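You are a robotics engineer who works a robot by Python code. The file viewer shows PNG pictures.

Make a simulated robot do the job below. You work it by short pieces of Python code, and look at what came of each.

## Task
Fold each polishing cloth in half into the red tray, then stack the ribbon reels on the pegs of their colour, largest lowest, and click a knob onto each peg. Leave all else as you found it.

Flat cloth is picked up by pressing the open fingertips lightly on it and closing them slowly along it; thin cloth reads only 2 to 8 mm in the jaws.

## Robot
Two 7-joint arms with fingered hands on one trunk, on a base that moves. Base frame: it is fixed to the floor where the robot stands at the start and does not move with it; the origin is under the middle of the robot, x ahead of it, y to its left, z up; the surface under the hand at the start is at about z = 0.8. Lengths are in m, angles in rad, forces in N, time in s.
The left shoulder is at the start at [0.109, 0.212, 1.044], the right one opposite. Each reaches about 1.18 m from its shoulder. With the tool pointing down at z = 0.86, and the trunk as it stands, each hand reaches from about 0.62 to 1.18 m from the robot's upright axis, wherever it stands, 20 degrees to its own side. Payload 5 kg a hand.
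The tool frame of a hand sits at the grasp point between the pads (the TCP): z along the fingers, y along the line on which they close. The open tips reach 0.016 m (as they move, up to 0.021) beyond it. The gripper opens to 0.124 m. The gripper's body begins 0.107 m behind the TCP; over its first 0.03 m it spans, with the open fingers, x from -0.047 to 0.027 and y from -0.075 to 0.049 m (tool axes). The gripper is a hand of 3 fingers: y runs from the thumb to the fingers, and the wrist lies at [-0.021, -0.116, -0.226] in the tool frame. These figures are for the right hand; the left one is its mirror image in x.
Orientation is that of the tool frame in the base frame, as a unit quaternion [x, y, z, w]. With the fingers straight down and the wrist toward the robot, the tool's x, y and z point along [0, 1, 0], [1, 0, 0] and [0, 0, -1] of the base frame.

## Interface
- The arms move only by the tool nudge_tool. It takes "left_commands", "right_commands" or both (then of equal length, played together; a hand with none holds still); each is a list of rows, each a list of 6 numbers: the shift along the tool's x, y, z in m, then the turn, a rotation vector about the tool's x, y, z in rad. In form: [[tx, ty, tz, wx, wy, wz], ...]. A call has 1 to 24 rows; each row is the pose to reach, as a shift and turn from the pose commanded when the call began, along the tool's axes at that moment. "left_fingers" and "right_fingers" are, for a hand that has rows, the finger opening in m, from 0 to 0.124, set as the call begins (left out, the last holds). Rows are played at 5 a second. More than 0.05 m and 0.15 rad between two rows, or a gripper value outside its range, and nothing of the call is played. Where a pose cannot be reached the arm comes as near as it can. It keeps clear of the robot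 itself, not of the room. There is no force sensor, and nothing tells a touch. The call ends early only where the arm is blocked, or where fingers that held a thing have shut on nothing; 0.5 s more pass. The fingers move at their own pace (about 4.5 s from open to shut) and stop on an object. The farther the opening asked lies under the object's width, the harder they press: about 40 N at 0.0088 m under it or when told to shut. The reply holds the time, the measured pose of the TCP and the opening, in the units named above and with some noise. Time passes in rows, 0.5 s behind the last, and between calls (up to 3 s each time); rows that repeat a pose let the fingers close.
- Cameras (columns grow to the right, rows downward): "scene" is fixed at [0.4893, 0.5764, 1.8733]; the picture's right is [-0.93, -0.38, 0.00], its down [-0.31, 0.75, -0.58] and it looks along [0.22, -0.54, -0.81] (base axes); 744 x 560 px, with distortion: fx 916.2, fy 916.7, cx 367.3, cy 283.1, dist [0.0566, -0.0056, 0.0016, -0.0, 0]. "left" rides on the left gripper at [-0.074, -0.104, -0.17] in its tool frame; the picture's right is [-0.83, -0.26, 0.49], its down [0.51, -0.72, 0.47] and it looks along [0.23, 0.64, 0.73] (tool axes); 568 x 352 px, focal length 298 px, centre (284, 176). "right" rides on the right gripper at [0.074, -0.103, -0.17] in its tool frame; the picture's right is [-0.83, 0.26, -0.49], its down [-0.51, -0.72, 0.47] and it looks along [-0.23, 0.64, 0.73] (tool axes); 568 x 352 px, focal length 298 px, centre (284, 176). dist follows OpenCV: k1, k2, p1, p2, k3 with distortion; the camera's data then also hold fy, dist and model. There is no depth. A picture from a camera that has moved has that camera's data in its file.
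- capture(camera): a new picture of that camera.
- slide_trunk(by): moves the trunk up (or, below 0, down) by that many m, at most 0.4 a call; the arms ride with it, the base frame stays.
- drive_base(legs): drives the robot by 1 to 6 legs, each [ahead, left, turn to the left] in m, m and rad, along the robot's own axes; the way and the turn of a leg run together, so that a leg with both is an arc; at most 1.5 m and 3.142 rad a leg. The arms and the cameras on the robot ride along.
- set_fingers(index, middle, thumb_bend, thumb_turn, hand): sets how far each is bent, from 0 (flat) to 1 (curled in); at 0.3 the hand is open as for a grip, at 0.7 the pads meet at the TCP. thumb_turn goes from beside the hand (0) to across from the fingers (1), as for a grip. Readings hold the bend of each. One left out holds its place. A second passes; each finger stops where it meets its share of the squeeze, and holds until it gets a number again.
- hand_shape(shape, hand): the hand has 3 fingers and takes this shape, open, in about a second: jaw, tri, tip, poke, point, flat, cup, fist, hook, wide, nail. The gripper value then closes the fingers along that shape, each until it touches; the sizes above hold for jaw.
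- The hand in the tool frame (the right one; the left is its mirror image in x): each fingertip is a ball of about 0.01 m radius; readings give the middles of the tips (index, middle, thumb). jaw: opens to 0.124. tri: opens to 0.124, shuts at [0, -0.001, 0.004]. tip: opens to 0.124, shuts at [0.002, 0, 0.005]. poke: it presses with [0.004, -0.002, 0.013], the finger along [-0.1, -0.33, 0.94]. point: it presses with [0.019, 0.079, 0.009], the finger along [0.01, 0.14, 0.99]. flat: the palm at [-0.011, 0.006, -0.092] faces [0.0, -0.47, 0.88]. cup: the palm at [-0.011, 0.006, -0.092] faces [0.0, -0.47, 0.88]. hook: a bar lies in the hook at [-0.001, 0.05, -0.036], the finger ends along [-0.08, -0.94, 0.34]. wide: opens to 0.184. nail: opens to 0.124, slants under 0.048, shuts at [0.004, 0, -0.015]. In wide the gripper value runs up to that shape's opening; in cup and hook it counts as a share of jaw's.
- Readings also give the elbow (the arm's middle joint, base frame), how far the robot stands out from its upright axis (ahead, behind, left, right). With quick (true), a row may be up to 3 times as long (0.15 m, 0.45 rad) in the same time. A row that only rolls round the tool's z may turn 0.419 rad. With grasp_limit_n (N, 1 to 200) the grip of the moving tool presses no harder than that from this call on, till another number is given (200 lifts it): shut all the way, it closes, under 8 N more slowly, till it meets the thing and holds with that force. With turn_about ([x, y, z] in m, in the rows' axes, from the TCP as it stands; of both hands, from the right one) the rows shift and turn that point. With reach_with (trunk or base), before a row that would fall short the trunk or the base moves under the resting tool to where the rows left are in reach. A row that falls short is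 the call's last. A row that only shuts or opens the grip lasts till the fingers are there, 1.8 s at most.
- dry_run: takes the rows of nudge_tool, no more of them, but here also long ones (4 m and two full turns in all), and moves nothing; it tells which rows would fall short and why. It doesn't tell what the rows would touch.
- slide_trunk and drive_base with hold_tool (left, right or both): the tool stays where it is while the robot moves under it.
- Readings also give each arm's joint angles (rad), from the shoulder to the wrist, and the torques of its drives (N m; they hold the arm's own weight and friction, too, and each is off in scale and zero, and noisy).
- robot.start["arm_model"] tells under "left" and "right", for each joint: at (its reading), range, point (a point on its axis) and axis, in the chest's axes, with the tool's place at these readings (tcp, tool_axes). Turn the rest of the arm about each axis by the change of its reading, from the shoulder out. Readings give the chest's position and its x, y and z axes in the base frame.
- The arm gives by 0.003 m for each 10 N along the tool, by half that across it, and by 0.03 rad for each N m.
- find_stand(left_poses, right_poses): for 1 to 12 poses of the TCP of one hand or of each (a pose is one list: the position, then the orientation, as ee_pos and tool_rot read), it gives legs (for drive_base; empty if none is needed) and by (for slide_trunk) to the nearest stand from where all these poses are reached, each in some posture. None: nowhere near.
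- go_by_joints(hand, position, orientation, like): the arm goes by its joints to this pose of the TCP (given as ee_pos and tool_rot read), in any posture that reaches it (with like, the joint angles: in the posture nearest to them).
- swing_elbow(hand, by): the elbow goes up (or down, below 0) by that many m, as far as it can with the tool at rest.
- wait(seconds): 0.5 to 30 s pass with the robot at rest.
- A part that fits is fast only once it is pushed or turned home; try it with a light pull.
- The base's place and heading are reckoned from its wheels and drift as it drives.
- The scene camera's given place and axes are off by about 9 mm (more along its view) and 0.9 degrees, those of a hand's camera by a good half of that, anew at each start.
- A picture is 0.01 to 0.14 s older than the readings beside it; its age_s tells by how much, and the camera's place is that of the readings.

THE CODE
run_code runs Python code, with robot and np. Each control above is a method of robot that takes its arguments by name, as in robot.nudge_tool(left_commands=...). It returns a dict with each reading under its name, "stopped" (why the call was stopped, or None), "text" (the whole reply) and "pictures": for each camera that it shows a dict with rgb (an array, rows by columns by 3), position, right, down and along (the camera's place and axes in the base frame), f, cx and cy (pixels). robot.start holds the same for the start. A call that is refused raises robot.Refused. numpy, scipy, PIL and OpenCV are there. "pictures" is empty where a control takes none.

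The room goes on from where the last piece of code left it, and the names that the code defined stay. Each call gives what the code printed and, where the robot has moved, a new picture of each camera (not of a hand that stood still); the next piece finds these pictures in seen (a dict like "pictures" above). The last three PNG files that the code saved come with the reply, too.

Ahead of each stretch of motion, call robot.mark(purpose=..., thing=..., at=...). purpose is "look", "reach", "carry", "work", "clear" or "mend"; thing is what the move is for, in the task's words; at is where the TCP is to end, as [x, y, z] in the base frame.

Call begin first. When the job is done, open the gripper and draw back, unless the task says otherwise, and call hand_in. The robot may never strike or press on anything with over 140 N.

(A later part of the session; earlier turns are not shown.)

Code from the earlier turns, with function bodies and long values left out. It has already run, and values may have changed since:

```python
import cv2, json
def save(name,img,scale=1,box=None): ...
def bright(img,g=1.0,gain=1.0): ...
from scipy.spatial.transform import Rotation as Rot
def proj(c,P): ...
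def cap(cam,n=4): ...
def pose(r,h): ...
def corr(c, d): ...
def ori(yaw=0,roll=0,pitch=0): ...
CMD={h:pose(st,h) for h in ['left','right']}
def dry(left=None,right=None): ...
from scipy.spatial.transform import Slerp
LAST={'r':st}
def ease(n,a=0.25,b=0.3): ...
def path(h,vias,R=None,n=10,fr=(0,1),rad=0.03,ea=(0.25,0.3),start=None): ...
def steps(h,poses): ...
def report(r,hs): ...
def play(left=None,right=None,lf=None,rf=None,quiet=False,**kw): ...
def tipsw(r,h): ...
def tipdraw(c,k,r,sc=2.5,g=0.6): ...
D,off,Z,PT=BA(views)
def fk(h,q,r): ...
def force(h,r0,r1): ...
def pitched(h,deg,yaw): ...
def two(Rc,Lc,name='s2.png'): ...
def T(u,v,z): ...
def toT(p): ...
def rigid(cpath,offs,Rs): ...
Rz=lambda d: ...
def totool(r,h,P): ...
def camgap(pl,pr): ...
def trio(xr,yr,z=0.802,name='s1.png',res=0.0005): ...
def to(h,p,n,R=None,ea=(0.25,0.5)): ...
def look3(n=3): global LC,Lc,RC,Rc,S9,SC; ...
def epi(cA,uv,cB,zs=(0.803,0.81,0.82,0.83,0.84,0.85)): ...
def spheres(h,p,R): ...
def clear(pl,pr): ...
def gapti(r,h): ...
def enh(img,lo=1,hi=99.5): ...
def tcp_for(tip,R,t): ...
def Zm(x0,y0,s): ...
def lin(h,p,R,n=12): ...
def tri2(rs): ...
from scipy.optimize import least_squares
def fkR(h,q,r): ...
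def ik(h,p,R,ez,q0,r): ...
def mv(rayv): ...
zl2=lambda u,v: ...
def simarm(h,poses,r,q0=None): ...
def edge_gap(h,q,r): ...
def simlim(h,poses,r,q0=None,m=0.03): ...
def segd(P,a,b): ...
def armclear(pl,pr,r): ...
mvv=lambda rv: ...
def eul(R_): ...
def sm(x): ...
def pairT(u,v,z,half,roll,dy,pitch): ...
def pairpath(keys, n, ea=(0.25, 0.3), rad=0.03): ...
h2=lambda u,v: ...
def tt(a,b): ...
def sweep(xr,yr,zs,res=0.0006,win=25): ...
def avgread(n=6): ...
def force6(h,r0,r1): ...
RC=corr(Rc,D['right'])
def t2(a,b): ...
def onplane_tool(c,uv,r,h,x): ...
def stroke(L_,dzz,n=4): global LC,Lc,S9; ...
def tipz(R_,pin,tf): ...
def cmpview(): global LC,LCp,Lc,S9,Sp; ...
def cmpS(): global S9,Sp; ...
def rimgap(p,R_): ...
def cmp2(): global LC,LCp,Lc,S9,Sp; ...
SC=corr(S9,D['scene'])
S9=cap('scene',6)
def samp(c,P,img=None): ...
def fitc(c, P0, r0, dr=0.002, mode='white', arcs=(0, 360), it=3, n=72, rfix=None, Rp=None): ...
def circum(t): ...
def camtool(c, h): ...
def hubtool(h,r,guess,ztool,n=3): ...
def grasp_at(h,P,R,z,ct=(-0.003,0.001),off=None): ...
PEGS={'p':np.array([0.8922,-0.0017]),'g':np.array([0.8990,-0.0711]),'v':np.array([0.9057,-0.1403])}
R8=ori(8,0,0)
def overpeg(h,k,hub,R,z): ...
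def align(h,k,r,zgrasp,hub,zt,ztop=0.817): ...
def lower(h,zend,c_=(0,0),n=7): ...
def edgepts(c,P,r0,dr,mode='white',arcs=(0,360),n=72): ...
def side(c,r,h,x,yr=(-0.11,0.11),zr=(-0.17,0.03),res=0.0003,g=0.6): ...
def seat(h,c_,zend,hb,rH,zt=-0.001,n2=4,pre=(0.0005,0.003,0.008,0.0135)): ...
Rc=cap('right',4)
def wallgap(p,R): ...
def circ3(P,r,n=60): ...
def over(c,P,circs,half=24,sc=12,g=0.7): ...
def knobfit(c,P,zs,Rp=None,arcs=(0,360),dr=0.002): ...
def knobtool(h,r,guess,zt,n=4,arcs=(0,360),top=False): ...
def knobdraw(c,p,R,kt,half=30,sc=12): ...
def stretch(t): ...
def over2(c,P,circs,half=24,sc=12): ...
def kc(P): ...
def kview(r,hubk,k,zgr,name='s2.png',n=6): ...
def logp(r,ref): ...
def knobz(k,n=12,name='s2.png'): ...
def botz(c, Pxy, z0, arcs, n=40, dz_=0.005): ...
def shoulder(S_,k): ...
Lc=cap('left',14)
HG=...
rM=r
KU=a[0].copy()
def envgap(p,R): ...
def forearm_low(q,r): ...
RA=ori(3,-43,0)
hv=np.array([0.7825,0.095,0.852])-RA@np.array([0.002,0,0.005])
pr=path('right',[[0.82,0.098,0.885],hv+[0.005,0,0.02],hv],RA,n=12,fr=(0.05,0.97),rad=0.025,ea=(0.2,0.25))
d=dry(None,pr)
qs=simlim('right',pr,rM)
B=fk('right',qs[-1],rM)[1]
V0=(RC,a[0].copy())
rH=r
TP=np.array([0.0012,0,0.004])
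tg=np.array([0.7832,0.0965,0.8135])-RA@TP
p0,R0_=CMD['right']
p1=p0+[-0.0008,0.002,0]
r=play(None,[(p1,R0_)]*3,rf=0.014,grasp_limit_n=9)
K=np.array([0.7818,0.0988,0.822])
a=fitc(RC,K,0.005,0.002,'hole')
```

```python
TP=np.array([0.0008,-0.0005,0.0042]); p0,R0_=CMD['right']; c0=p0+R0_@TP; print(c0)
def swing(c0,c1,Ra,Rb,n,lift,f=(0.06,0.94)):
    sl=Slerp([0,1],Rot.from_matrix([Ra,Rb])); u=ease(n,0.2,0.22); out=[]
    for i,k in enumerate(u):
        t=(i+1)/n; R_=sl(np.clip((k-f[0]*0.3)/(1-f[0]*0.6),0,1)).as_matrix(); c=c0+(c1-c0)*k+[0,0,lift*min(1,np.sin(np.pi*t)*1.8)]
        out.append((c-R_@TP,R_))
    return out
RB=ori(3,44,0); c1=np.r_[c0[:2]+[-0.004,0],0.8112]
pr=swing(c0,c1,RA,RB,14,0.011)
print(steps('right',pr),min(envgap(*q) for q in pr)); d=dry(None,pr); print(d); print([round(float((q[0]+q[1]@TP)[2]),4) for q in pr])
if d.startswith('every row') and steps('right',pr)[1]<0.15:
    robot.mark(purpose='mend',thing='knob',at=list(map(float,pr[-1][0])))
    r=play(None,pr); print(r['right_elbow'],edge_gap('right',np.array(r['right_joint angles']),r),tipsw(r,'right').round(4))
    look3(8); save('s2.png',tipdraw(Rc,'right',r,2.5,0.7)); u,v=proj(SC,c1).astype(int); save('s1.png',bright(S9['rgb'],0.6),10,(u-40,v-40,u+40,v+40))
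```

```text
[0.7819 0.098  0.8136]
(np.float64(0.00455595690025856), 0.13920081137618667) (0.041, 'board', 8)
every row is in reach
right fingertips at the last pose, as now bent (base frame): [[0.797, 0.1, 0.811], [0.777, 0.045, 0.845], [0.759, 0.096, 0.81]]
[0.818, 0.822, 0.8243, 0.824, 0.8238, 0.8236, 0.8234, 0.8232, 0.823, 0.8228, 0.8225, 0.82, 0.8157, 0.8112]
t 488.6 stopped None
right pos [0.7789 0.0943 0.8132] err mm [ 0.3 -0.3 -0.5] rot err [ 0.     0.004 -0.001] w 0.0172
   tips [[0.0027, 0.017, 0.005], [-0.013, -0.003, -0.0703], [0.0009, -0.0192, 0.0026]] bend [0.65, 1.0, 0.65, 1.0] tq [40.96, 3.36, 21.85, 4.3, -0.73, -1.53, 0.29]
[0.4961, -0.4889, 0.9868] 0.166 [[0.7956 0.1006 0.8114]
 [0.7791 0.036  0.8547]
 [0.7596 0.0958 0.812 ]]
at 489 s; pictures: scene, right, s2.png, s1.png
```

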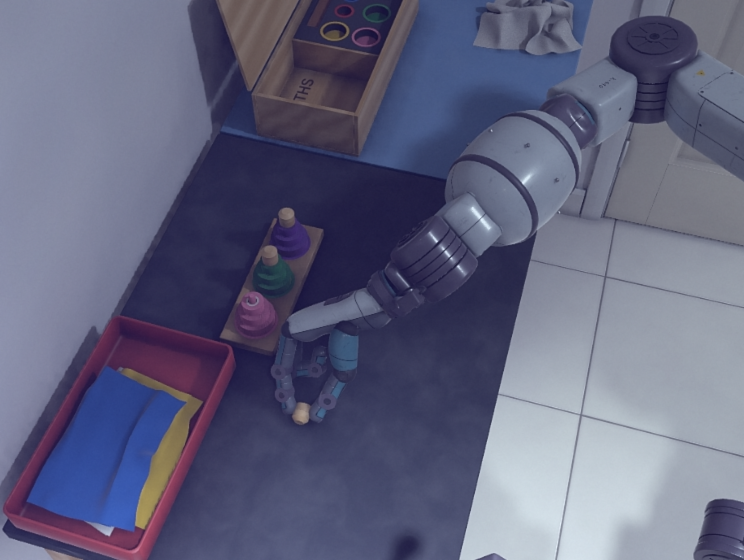

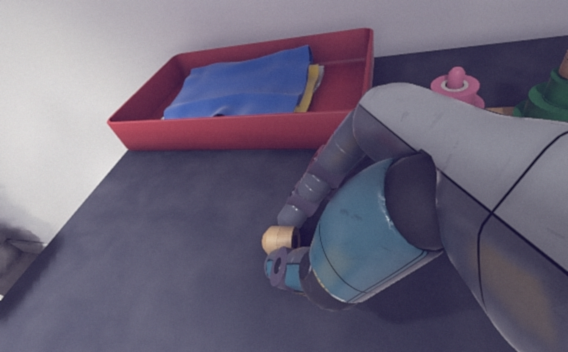

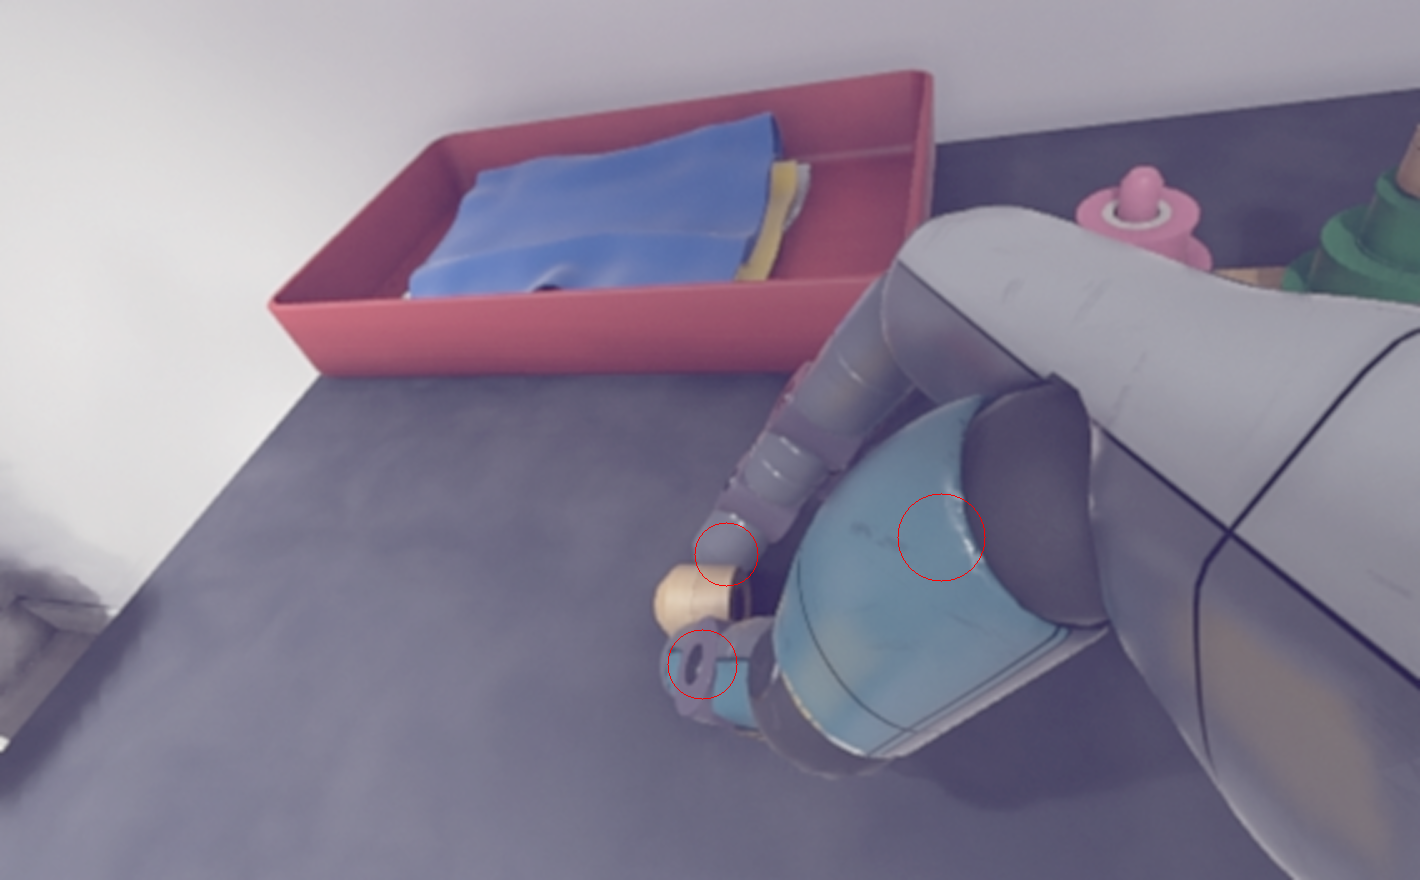

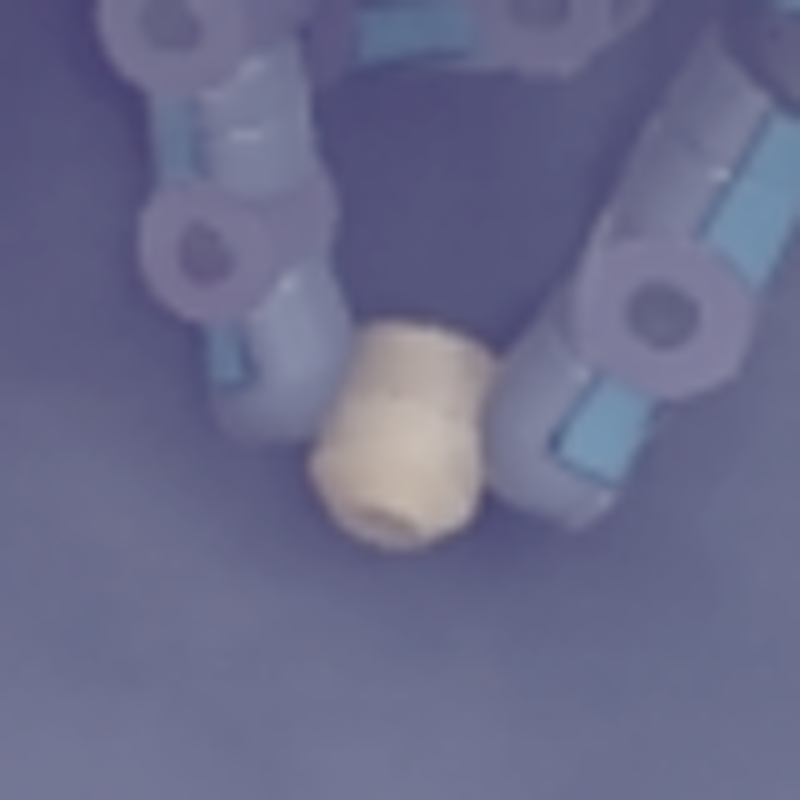

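```python
RB_r=r; RBC=(RC,SC)
p0,R0_=CMD['right']; cA=c1-[0,0,0.001]; c2=c1+[0,0.005,0.0]
pr=[(cA-RB@TP,RB)]*2+swing(cA,c2,RB,RA,14,0.004)
print(steps('right',pr)); d=dry(None,pr); print(d)
if d.startswith('every row') and steps('right',pr)[1]<0.15:
    r=play(None,pr,rf=0.032); print(r['right_elbow'],tipsw(r,'right').round(4)); rH=r
    look3(8); save('s2.png',bright(Rc['rgb'],0.6),8,(230,180,350,300)); u,v=proj(SC,c1).astype(int); save('s1.png',bright(S9['rgb'],0.6),10,(u-40,v-40,u+40,v+40))
```

```text
(np.float64(0.0019022338406507742), 0.13920081137618667)
every row is in reach
right fingertips at the last pose, as now bent (base frame): [[0.796, 0.105, 0.809], [0.773, 0.144, 0.875], [0.76, 0.103, 0.811]]
t 493.3 stopped None
right pos [0.7786 0.105  0.8136] err mm [ 0.3 -0.3 -1.2] rot err [-0.     0.001 -0.003] w 0.0323
   tips [[0.0017, 0.0261, 0.0046], [-0.0136, -0.0049, -0.0567], [0.0004, -0.0264, 0.0043]] bend [0.58, 0.93, 0.6, 1.0] tq [44.78, 7.54, 16.1, -5.12, -1.24, 0.77, 0.4]
[0.574, -0.168, 1.1511] [[0.8048 0.1044 0.809 ]
 [0.7723 0.1334 0.8643]
 [0.7524 0.1011 0.8102]]
at 493 s; pictures: scene, right, s2.png, s1.png
```

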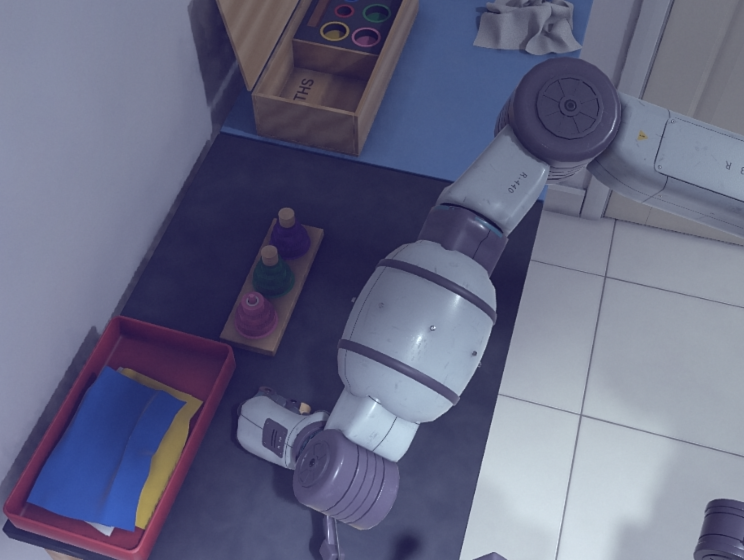

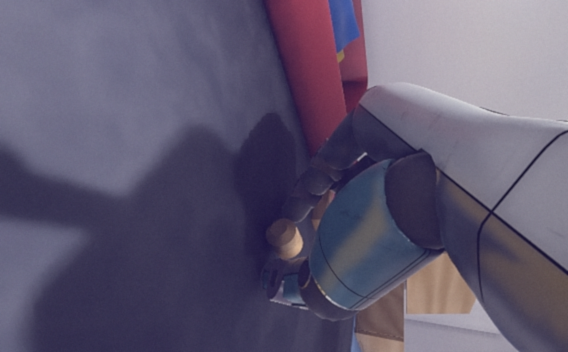

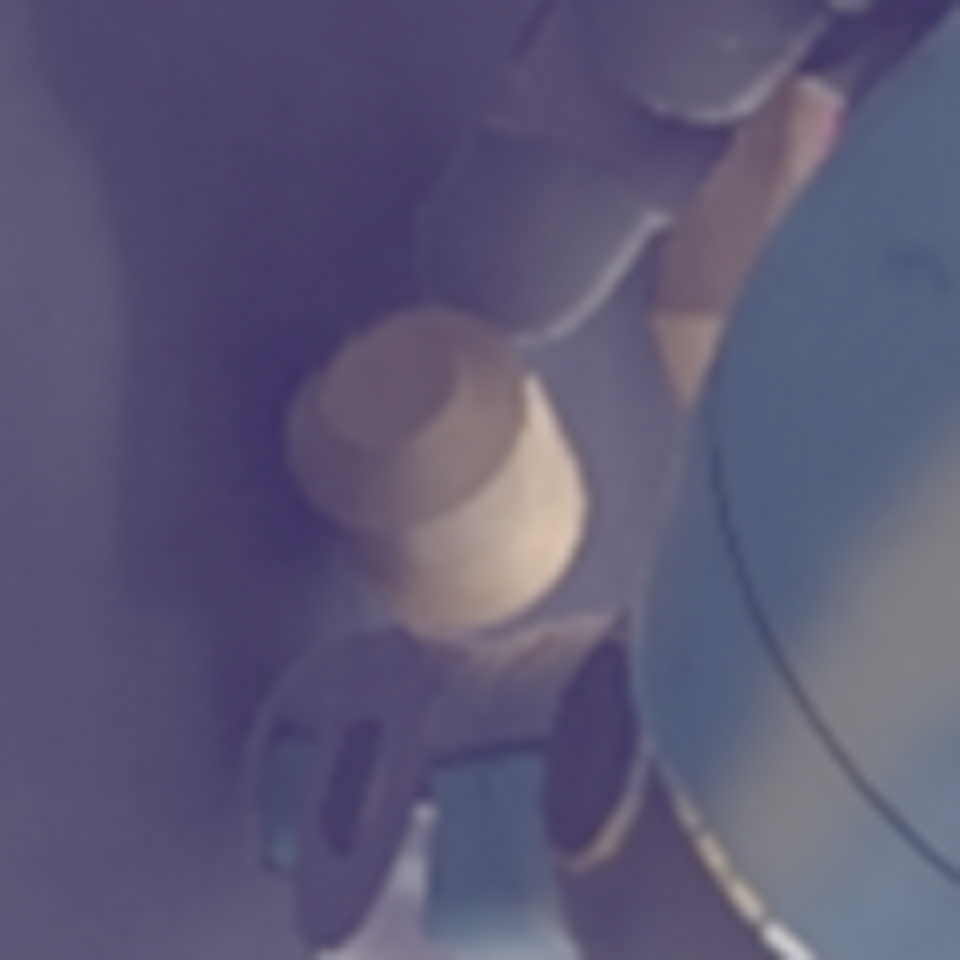

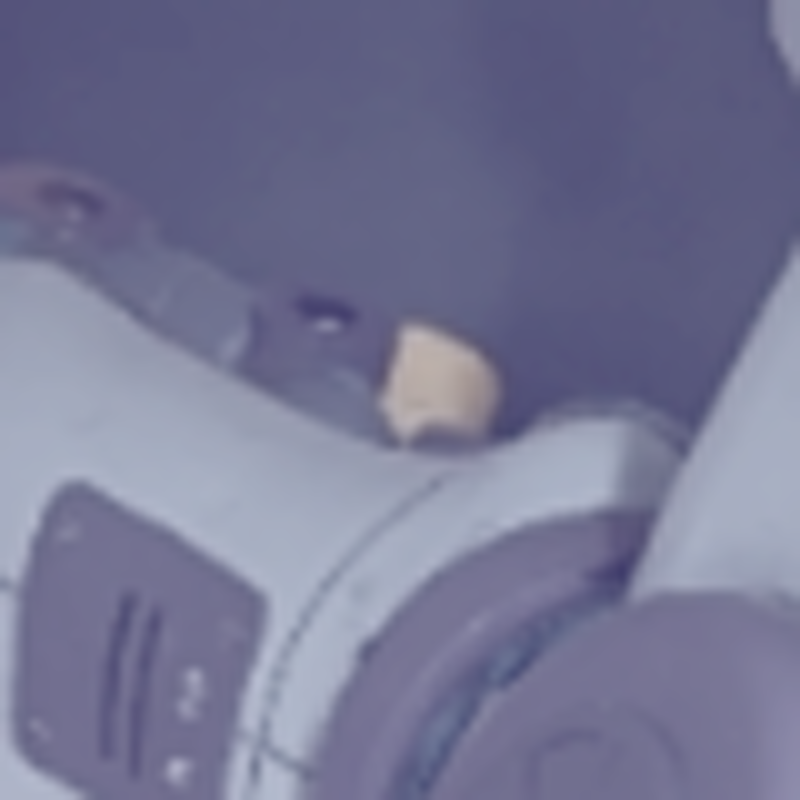

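```python
Zc=Zm(230,180,8)
def ringpts(Cn,ax,rad,n=60):
    ax=ax/np.linalg.norm(ax); e1=np.cross(ax,[0,0,1.]); e1/=np.linalg.norm(e1); e2=np.cross(ax,e1); an=np.linspace(0,2*np.pi,n)
    return Cn+rad*(np.cos(an)[:,None]*e1+np.sin(an)[:,None]*e2)
sh=[(287,440),(300,385),(345,335),(430,305),(500,328),(527,385),(515,455),(470,505),(400,532),(335,520),(298,480)]
tf=[(318,400),(345,345),(410,322),(455,360),(445,410),(385,450),(335,438)]
bt=[(588,500),(575,555),(530,608),(460,637),(410,625)]
def res(x):
    Cn=np.array([x[0],x[1],x[3]]); ax=np.array([np.cos(x[2]),np.sin(x[2]),0]); out=[]
    for pts,off,rad in [(sh,0,0.011),(tf,0.005,0.006),(bt,-0.018,0.011)]:
        uv=proj(RC,ringpts(Cn+off*ax,ax,rad,720))
        out+= [np.min(np.linalg.norm(uv-np.array(Zc(*q)),axis=1)) for q in pts]
    return np.r_[out,(x[3]-0.810)*1000*0.7]
s=least_squares(res,[0.781,0.107,np.radians(93),0.810],diff_step=1e-4,x_scale=[0.001,0.001,0.05,0.001]); print(s.x,np.degrees(s.x[2]),np.abs(s.fun).mean())
Cn=np.array([s.x[0],s.x[1],s.x[3]]); ax=np.array([np.cos(s.x[2]),np.sin(s.x[2]),0]); tw=tipsw(r,'right'); mid=(tw[0]+tw[2])/2
print('pinch mid',mid,'along from shoulder',(mid-Cn)@ax,'across',np.cross(ax,mid-Cn)[2],'dz',mid[2]-Cn[2])
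print(fitc(SC,[0.78,0.1,0.8115],0.011,0.002,'any')[0])
```

```text
[0.7776 0.1153 1.6829 0.8107] 96.42273033309574 0.27245778359702905
pinch mid [0.7786 0.1027 0.8096] along from shoulder -0.012557655038413312 across 0.00047118365573194955 dz -0.0011020671305077556
[0.7786 0.1    0.8115]
at 493 s; pictures: none, as the robot has not moved
```

```python
p0,R0_=CMD['right']; p1=p0+[0.0002,0.0052,0.0003]
r=play(None,[((p0+p1)/2+[0,0.001,0],R0_),(p1,R0_),(p1,R0_)],rf=0.014,grasp_limit_n=9); print(force('right',rH,r).round(1)); tw=tipsw(r,'right'); print(tw.round(4))
look3(8); im=cv2.resize(bright(Rc['rgb'],0.6)[180:300,230:350],None,fx=8,fy=8,interpolation=cv2.INTER_CUBIC)
for off,rad in [(0,0.011),(0.005,0.006),(-0.018,0.011)]:
    for q in proj(RC,ringpts(Cn+off*ax,ax,rad,40)): cv2.circle(im,(int((q[0]-230+0.5)*8),int((q[1]-180+0.5)*8)),2,(255,0,0),-1)
save('s2.png',im)
```

```text
t 494.3 stopped None
right pos [0.7787 0.1105 0.815 ] err mm [ 0.2 -0.  -0.1] rot err [-0.001 -0.    -0.002] w 0.0182
   tips [[0.0026, 0.0182, 0.0051], [-0.0138, -0.0044, -0.0578], [-0.0005, -0.0202, 0.0033]] bend [0.64, 0.94, 0.63, 1.0] tq [44.03, 6.69, 16.11, -4.84, -1.23, 0.8, 0.4]
[ 0.5 -0.4  0.4]
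[[0.797  0.1098 0.8095]
 [0.7728 0.1396 0.8666]
 [0.7587 0.1069 0.8129]]
at 494 s; pictures: scene, right, s2.png
```

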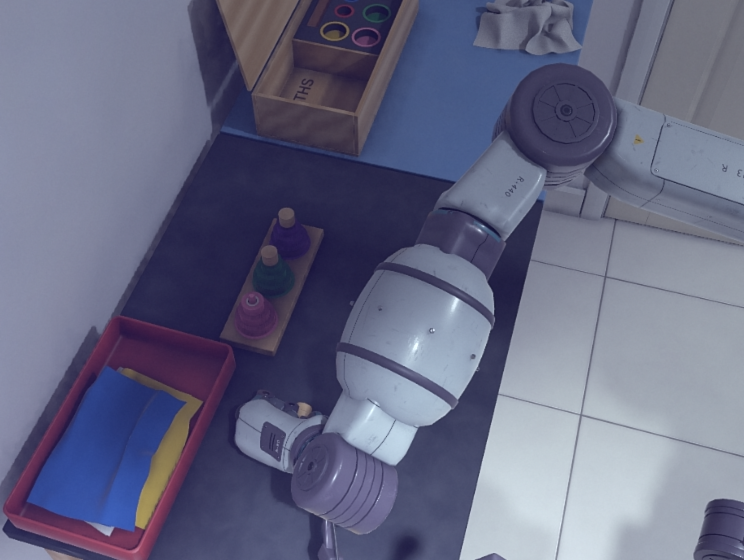

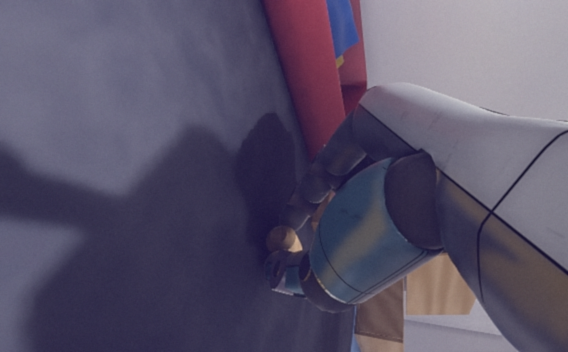

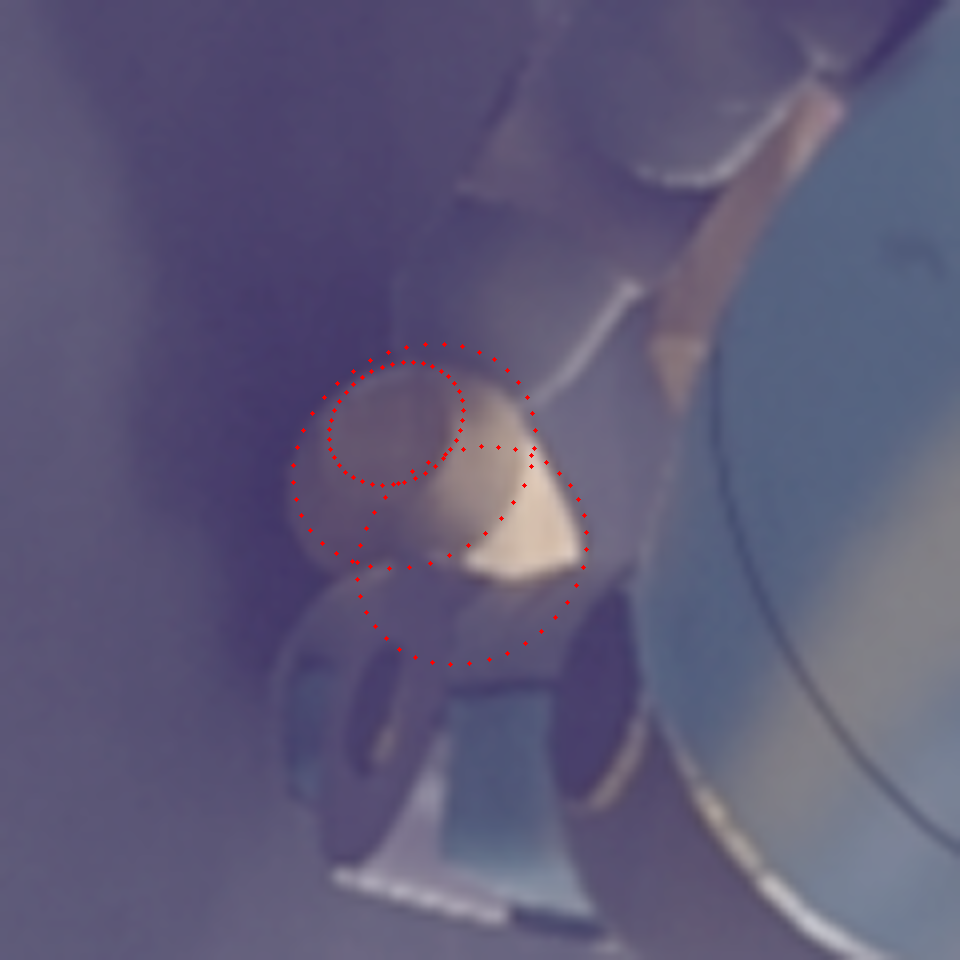

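```python
RB=ori(3,46,0); p0,R0_=CMD['right']; c0=p0+R0_@TP; c1=np.r_[c0[:2],0.812]
pr=swing(c0,c1,RA,RB,14,0.010)
print(steps('right',pr),min(envgap(*q) for q in pr)); d=dry(None,pr); print(d)
if d.startswith('every row') and steps('right',pr)[1]<0.15:
    robot.mark(purpose='mend',thing='knob',at=list(map(float,pr[-1][0])))
    r=play(None,pr); print(r['right_elbow'],tipsw(r,'right').round(4),force('right',RB_r,r).round(1))
    look3(10); K=np.r_[c1[:2],0.8185]; a=fitc(SC,K,0.011,0.003,'any',rfix=0.011); print(a); K=a[0]
    save('s1.png',np.hstack([over2(SC,K,kc(K),24,15),over2(RC,K-[0,0,0.002],kc(K-[0,0,0.002]),36,10)]))
```

```text
(np.float64(0.0040476319483760265), 0.14240083002851253) (0.045, 'p', 5)
every row is in reach
right fingertips at the last pose, as now bent (base frame): [[0.797, 0.11, 0.812], [0.778, 0.054, 0.845], [0.759, 0.106, 0.812]]
t 497.6 stopped None
right pos [0.779  0.1044 0.8144] err mm [ 0.2 -0.3  0.1] rot err [0.001 0.    0.001] w 0.0172
   tips [[0.0016, 0.0157, 0.0054], [-0.0119, -0.0033, -0.0698], [0.0002, -0.0189, 0.0029]] bend [0.64, 1.0, 0.64, 1.0] tq [40.09, 2.87, 21.34, 5.79, -0.72, -1.47, 0.3]
[0.4951, -0.4847, 0.9601] [[0.7944 0.1102 0.8118]
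 [0.7789 0.0458 0.8543]
 [0.76   0.1056 0.8125]] [1.8 0.1 0.4]
(array([0.7766, 0.1111, 0.8185]), 0.011, np.float64(0.1949881536381466), np.int64(62))
at 498 s; pictures: scene, right, s1.png
```

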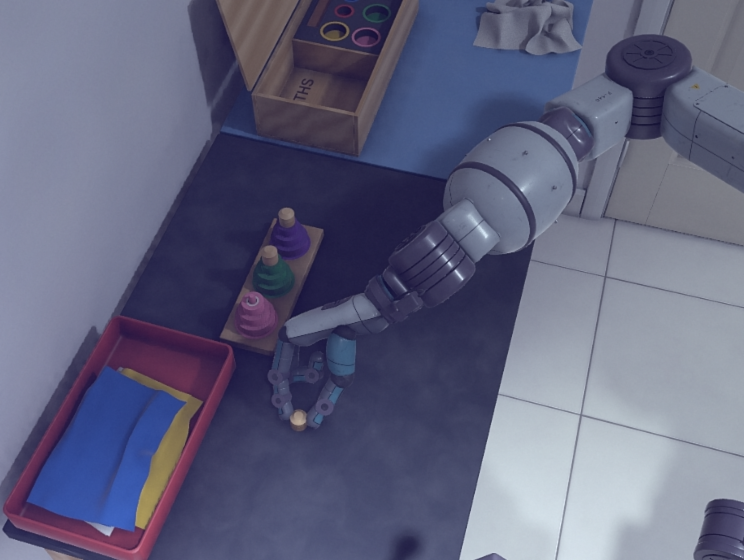

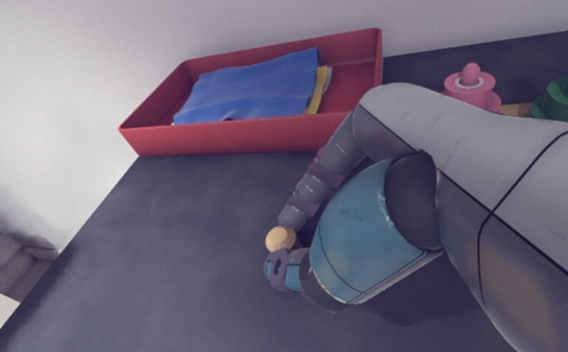

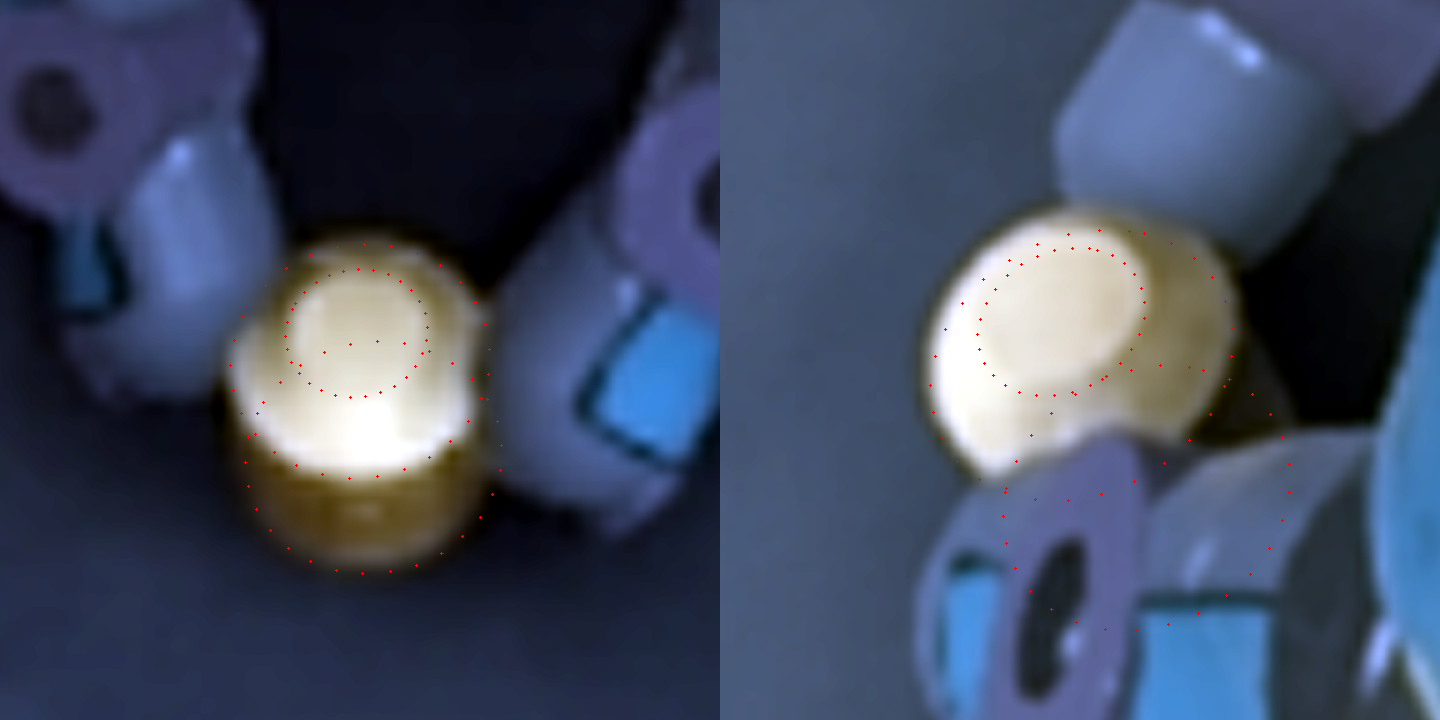

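```python
cA=c1-[0,0,0.001]; c2=np.array([0.7764+0.0005,0.1113-0.0015,0.8122])
pr=[(cA-RB@TP,RB)]*2+swing(cA,c2,RB,R8,8,0.003)
print(steps('right',pr)); d=dry(None,pr); print(d)
if d.startswith('every row') and steps('right',pr)[1]<0.15:
    robot.mark(purpose='reach',thing='knob',at=list(map(float,pr[-1][0])))
    r=play(None,pr,rf=0.032); print(r['right_elbow'],tipsw(r,'right').round(4)); rH=r
    kb=knobtool('right',r,(0.001,0.0),0.0,8); print(kb[:4]); p,R=pose(r,'right')
    S_=corr(cap('scene',8),D['scene']); a=fitc(S_,[0.7764,0.1113,0.8185],0.011,0.002,'any',rfix=0.011); print(a, p+R@kb[0])
    save('s2.png',np.hstack([knobdraw(corr(kb[4],D['right']),p,R,kb[0]),over2(S_,a[0],kc(a[0]),24,15)]))
```

```text
(np.float64(0.00226208247056655), 0.12951830532286462)
every row is in reach
right fingertips at the last pose, as now bent (base frame): [[0.794, 0.113, 0.811], [0.776, 0.097, 0.886], [0.759, 0.106, 0.813]]
t 501.1 stopped None
right pos [0.7776 0.1086 0.8165] err mm [ 0.1 -0.5  0.1] rot err [ 0.004 -0.001  0.   ] w 0.0327
   tips [[0.0013, 0.0259, 0.0045], [-0.0131, -0.0042, -0.0573], [0.0003, -0.0266, 0.0032]] bend [0.58, 0.93, 0.59, 1.0] tq [43.34, 1.89, 20.36, -0.93, -1.14, -0.55, 0.39]
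[0.5629, -0.358, 1.0889] [[0.8031 0.1135 0.812 ]
 [0.7752 0.0948 0.8737]
 [0.7512 0.1052 0.8133]]
(array([0.0045, 0.0012, 0.    ]), 0.011, np.float64(0.15057557471828426), np.int64(72))
(array([0.7765, 0.1121, 0.8185]), 0.011, np.float64(0.1002358117795088), np.int64(67)) [0.7782 0.1132 0.8165]
at 501 s; pictures: scene, right, s2.png
```

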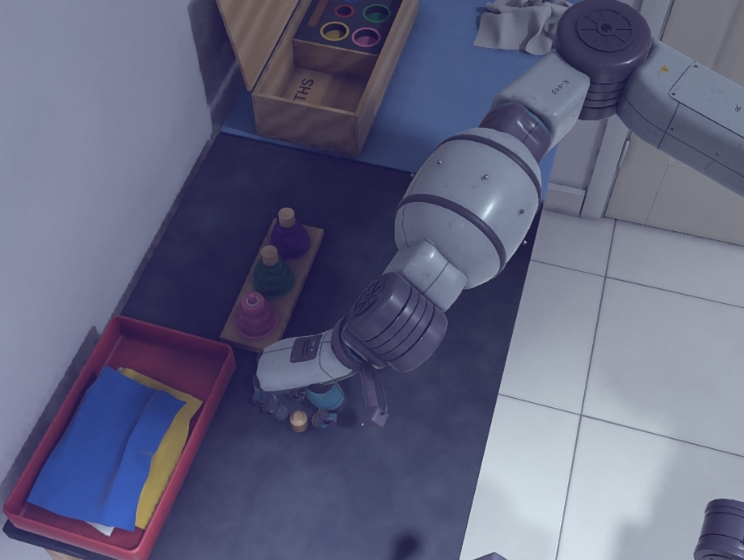

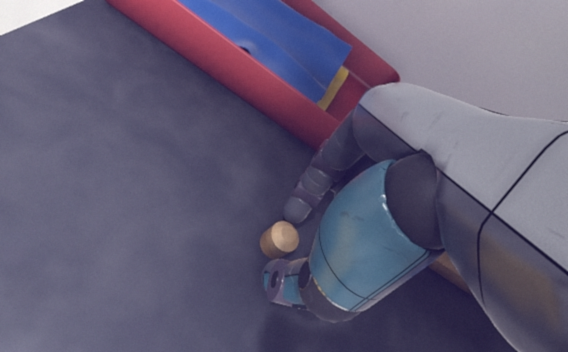

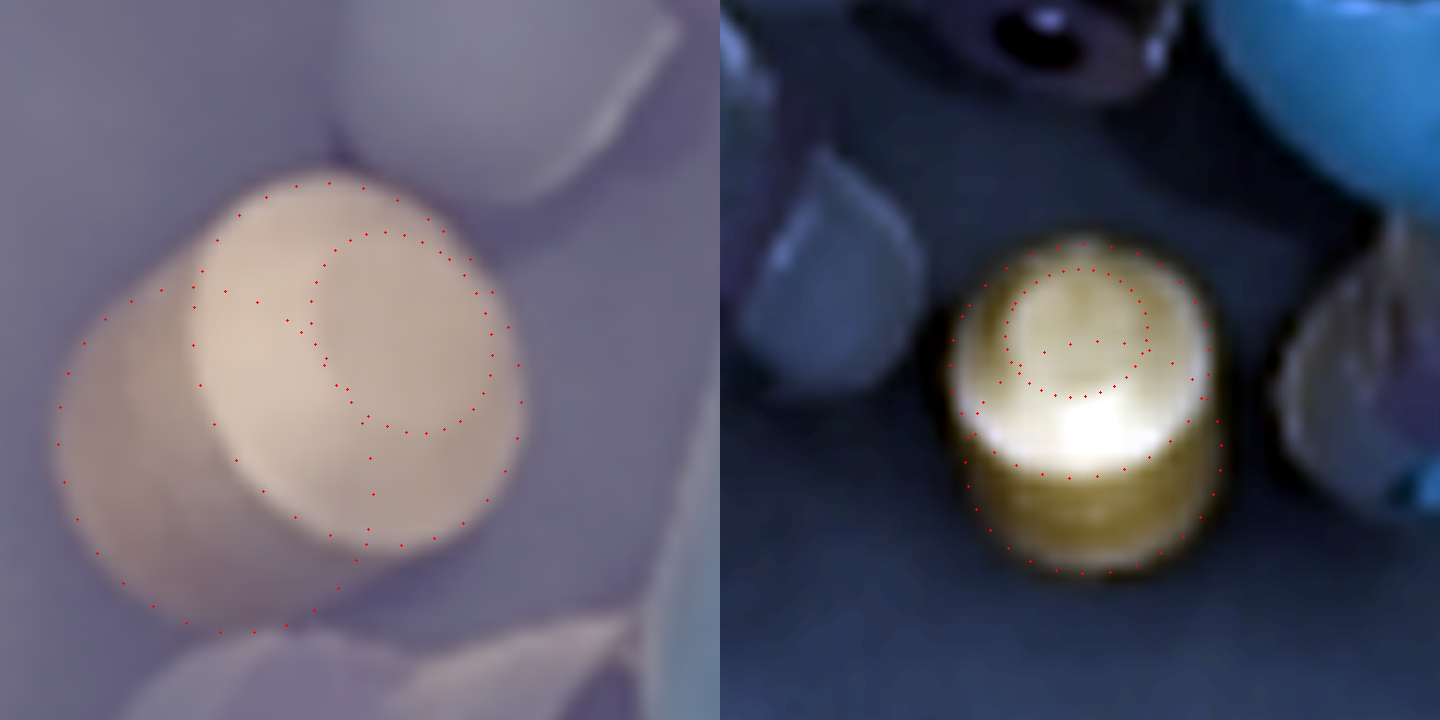

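```python
p0,R0_=CMD['right']; p1=p0+R0_@np.array([0.003,0.0014,0])
r=play(None,[(p1,R0_)]*3,rf=0.014,grasp_limit_n=9); print(force('right',rH,r).round(1)); zg=r['right_ee_pos'][2]
kb=knobtool('right',r,(0.0015,-0.0005),0.0,8,arcs=(-20,200)); print(kb[:4]); p,R=pose(r,'right')
S_=corr(cap('scene',8),D['scene']); a=fitc(S_,[0.7764,0.1118,0.8185],0.011,0.002,'any',rfix=0.011); print(a, p+R@kb[0]); KS=a[0]; KSp=(p,R)
save('s2.png',np.hstack([over2(corr(kb[4],D['right']),p+R@kb[0],kc(p+R@kb[0]),30,12),over2(S_,a[0],kc(a[0]),24,15)]))
```

```text
t 502.1 stopped None
right pos [0.7786 0.1118 0.8166] err mm [ 0.1 -0.4  0.2] rot err [ 0.004 -0.001  0.   ] w 0.0178
   tips [[0.0023, 0.0183, 0.0039], [-0.0131, -0.0042, -0.0573], [-0.0002, -0.022, 0.0038]] bend [0.63, 0.93, 0.63, 1.0] tq [43.79, 2.68, 20.28, -0.96, -0.95, -0.43, 0.31]
[ 0.8  1.1 -0.7]
(array([ 0.0015, -0.0002,  0.    ]), 0.011, np.float64(0.12147690851431209), np.int64(68))
(array([0.7763, 0.1121, 0.8185]), 0.011, np.float64(0.10054832829091681), np.int64(62)) [0.7782 0.1133 0.8166]
at 502 s; pictures: scene, right, s2.png
```

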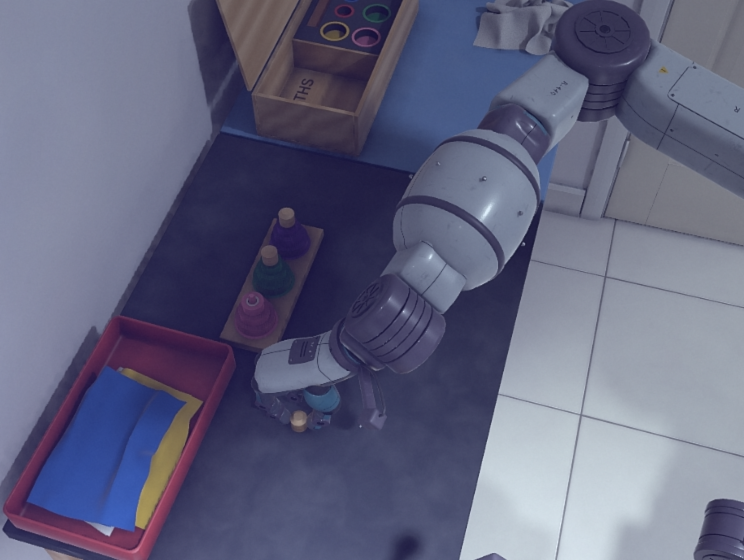

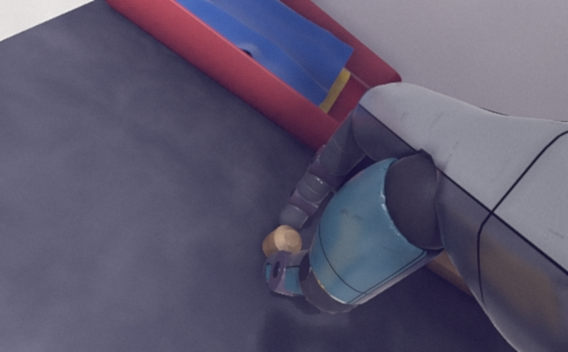

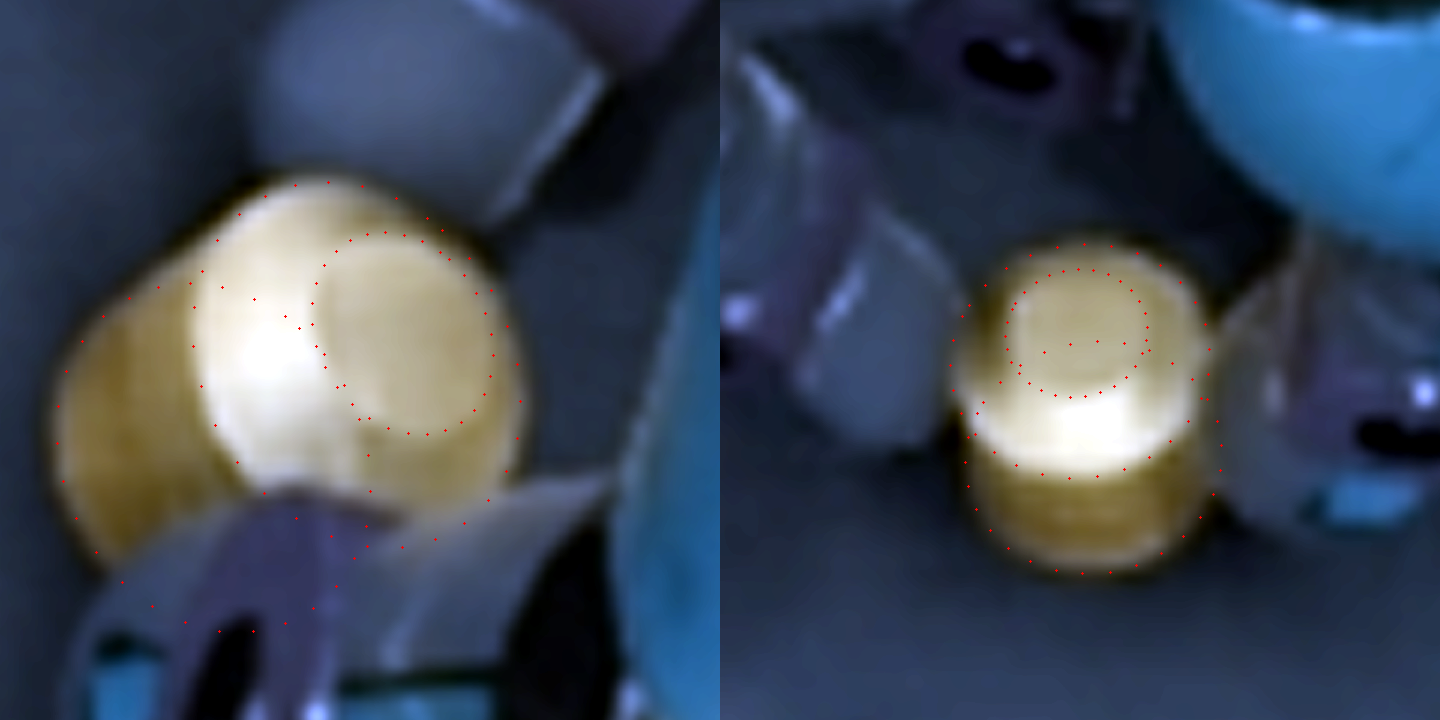

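```python
hub=kb[0][:2].copy(); tg=overpeg('right','p',hub,R8,0.897); p0=CMD['right'][0]
pr=path('right',[[p0[0],p0[1],0.909],[tg[0]-0.015,tg[1]+0.015,0.907],tg],R8,n=13,rad=0.045,ea=(0.3,0.45))
print(steps('right',pr)); print(np.array([q[0] for q in pr]).round(3))
robot.mark(purpose='carry',thing='knob',at=[float(tg[0]),float(tg[1]),0.885])
r=play(None,pr); rH=r; p,R=pose(r,'right')
kb=knobtool('right',r,hub,0.0,12,arcs=(-20,200)); print(kb[:4],'told',(p+R@kb[0]).round(4)); C=corr(kb[4],D['right'])
S_=corr(cap('scene',14),D['scene']); zs=0.8185+p[2]-zg
a=fitc(S_,np.r_[PEGS['p'],zs],0.011,0.002,'any',rfix=0.011); print('scene',((a[0][:2]-PEGS['p'])*1000).round(1),a[2:])
print('disc',fitc(C,[0.8936,-0.0019,0.8145],0.03,0.003,'any',arcs=(40,190)))
Ps=np.r_[PEGS['p'],zs]
save('s2.png',np.hstack([over2(C,p+R@kb[0],kc(p+R@kb[0]),30,12),over2(S_,Ps,kc(Ps),20,18)]))
```

```text
(np.float64(0.02877098008386301), 1.4164020014618947e-17)
[[ 0.778  0.112  0.822]
 [ 0.778  0.112  0.834]
 [ 0.778  0.112  0.853]
 [ 0.78   0.111  0.879]
 [ 0.79   0.1    0.902]
 [ 0.81   0.08   0.908]
 [ 0.83   0.06   0.908]
 [ 0.849  0.04   0.908]
 [ 0.864  0.024  0.907]
 [ 0.876  0.012  0.905]
 [ 0.885  0.003  0.902]
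 [ 0.891 -0.003  0.899]
 [ 0.893 -0.005  0.897]]
t 505.2 stopped None
right pos [ 0.8931 -0.005   0.8966] err mm [ 0.1  0.2 -0.4] rot err [-0.002  0.001  0.002] w 0.0178
   tips [[0.0033, 0.0171, 0.0049], [-0.012, -0.0031, -0.0701], [-0.0004, -0.0201, 0.0032]] bend [0.65, 1.0, 0.63, 1.0] tq [46.5, 2.07, 20.27, -1.93, -0.91, -0.98, 0.36]
(array([ 0.0013, -0.0005,  0.    ]), 0.011, np.float64(0.2113191742347722), np.int64(59)) told [ 0.8924 -0.0038  0.8966]
scene [-1.2 -2.4] (np.float64(0.3261708834385469), np.int64(53))
disc (array([ 0.893 , -0.0013,  0.8145]), np.float64(0.029104255992410143), np.float64(0.16582763301112996), np.int64(65))
at 505 s; pictures: scene, right, s2.png
```

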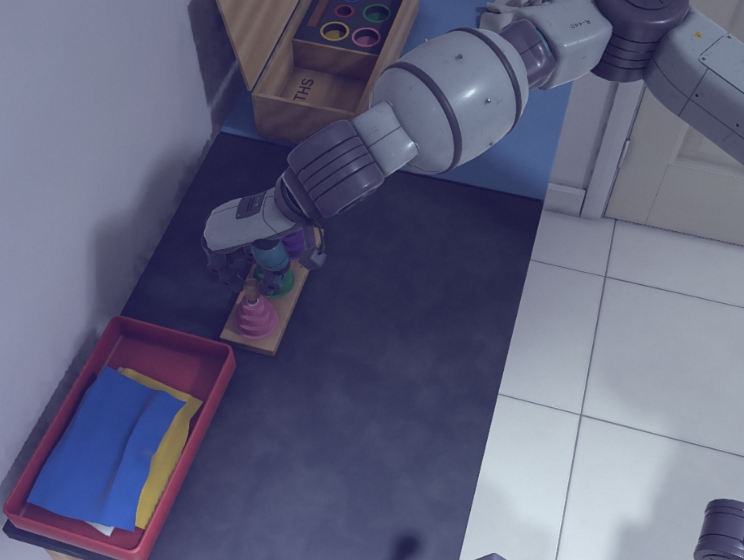

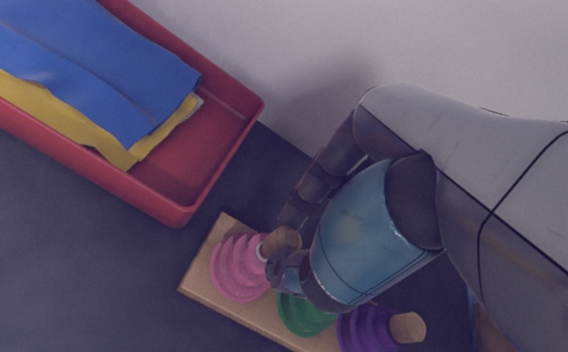

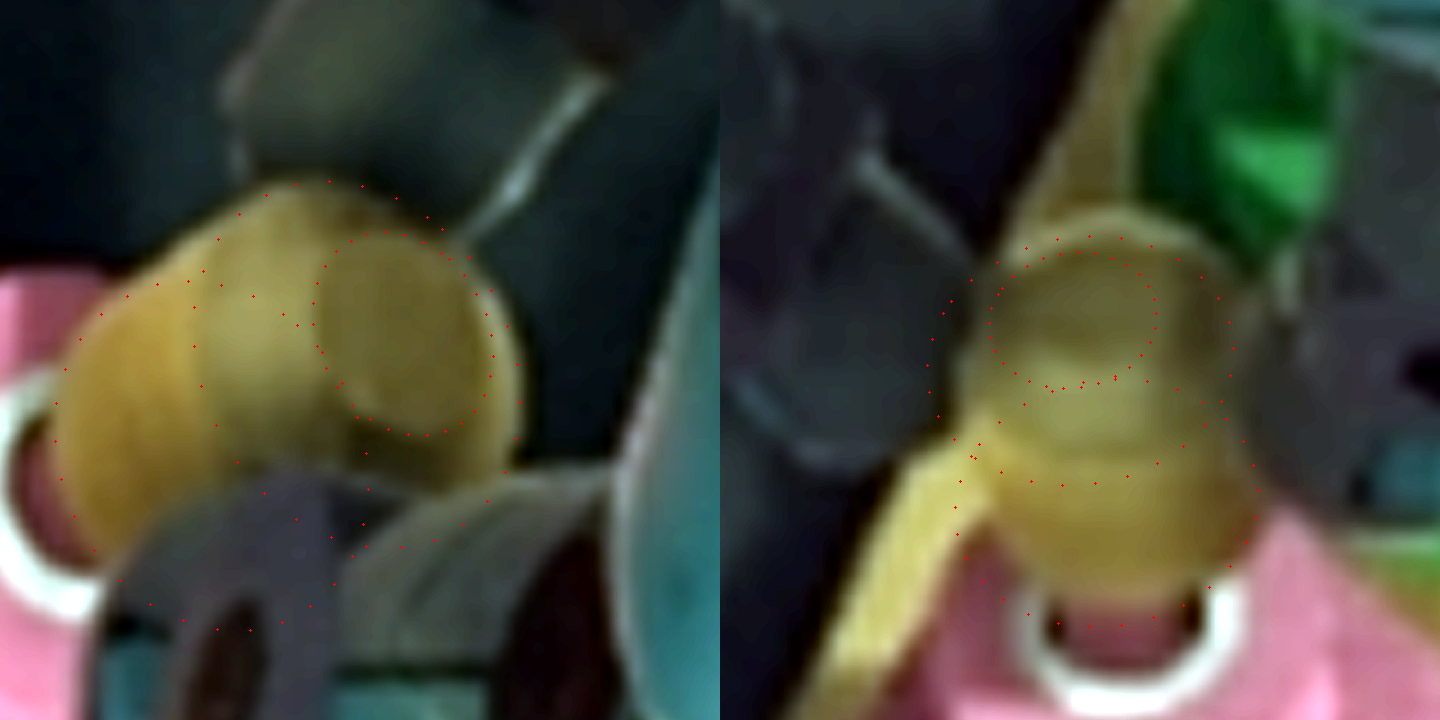

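```python
for z in [0.861,0.862,0.863]:
    a=fitc(C,[0.893,-0.002,z],0.0085,0.0015,arcs=(60,170),rfix=0.0086); print('ring',a[0].round(4),round(a[2],2),a[3])
a=fitc(C,[0.8936,-0.0019,0.8145],0.0302,0.0012,'any',arcs=(60,180),rfix=0.0302); print('disc',a)
a=fitc(C,[0.9065,-0.1414,0.8821],0.011,0.002,'any',rfix=0.011); print('purple knob',a)
Ck=HG[0]
for zt in [0,-0.001]:
    a=fitc(C,p+R@np.array([0.0015,-0.0005,zt]),0.011,0.002,'any',arcs=(-60,100),rfix=0.011); print('knob',zt,a[0].round(4),round(a[2],2))
for dzs in [0,0.001]:
    a=fitc(S_,np.r_[PEGS['p']+[-0.0004,-0.0027],zs+dzs],0.011,0.0015,'any',rfix=0.011); print('scene',dzs,((a[0][:2]-PEGS['p'])*1000).round(1),a[2:])
    a=fitc(S_,np.r_[PEGS['p']+[-0.0004,-0.0027],zs+dzs-0.018],0.011,0.0015,'any',arcs=(80,180),rfix=0.011); print('  bottom',((a[0][:2]-PEGS['p'])*1000).round(1),a[2:])
print(fitc(S_,np.r_[PEGS['p'],0.865],0.0085,0.002,arcs=(60,220),rfix=0.0085))
Pk=np.r_[PEGS['p']+[-0.0007,-0.0024],zs+0.001]
save('s2.png',np.hstack([over2(C,np.array([0.8925,-0.003,0.875]),[(np.array([0.893,-0.0022,0.862]),0.0086),(np.array([0.8936,-0.0019,0.8145]),0.0302)]+kc(p+R@kb[0]),45,8),over2(S_,Pk,kc(Pk),20,18)]))
```

```text
ring [ 0.8945 -0.0024  0.861 ] 0.07 72
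ring [ 0.8939 -0.0022  0.862 ] 0.07 72
ring [ 0.8934 -0.002   0.863 ] 0.07 72
disc (array([ 0.8939, -0.002 ,  0.8145]), 0.0302, np.float64(0.06305567077402943), np.int64(68))
purple knob (array([ 0.9081, -0.1416,  0.8821]), 0.011, np.float64(0.2126126467991863), np.int64(49))
knob 0 [ 0.8924 -0.0036  0.8966] 0.29
knob -0.001 [ 0.8916 -0.0033  0.8976] 0.29
scene 0 [-0.8 -2.6] (np.float64(0.2352601032379921), np.int64(56))
  bottom [-1. -2.] (np.float64(0.15201511604980705), np.int64(65))
scene 0.001 [-1.2 -2. ] (np.float64(0.2347474679837685), np.int64(55))
  bottom [-1.4 -1.4] (np.float64(0.1573096716552605), np.int64(65))
(array([ 0.8925, -0.0017,  0.865 ]), 0.0085, np.float64(0.09538664697947112), np.int64(72))
at 505 s; pictures: s2.png
```

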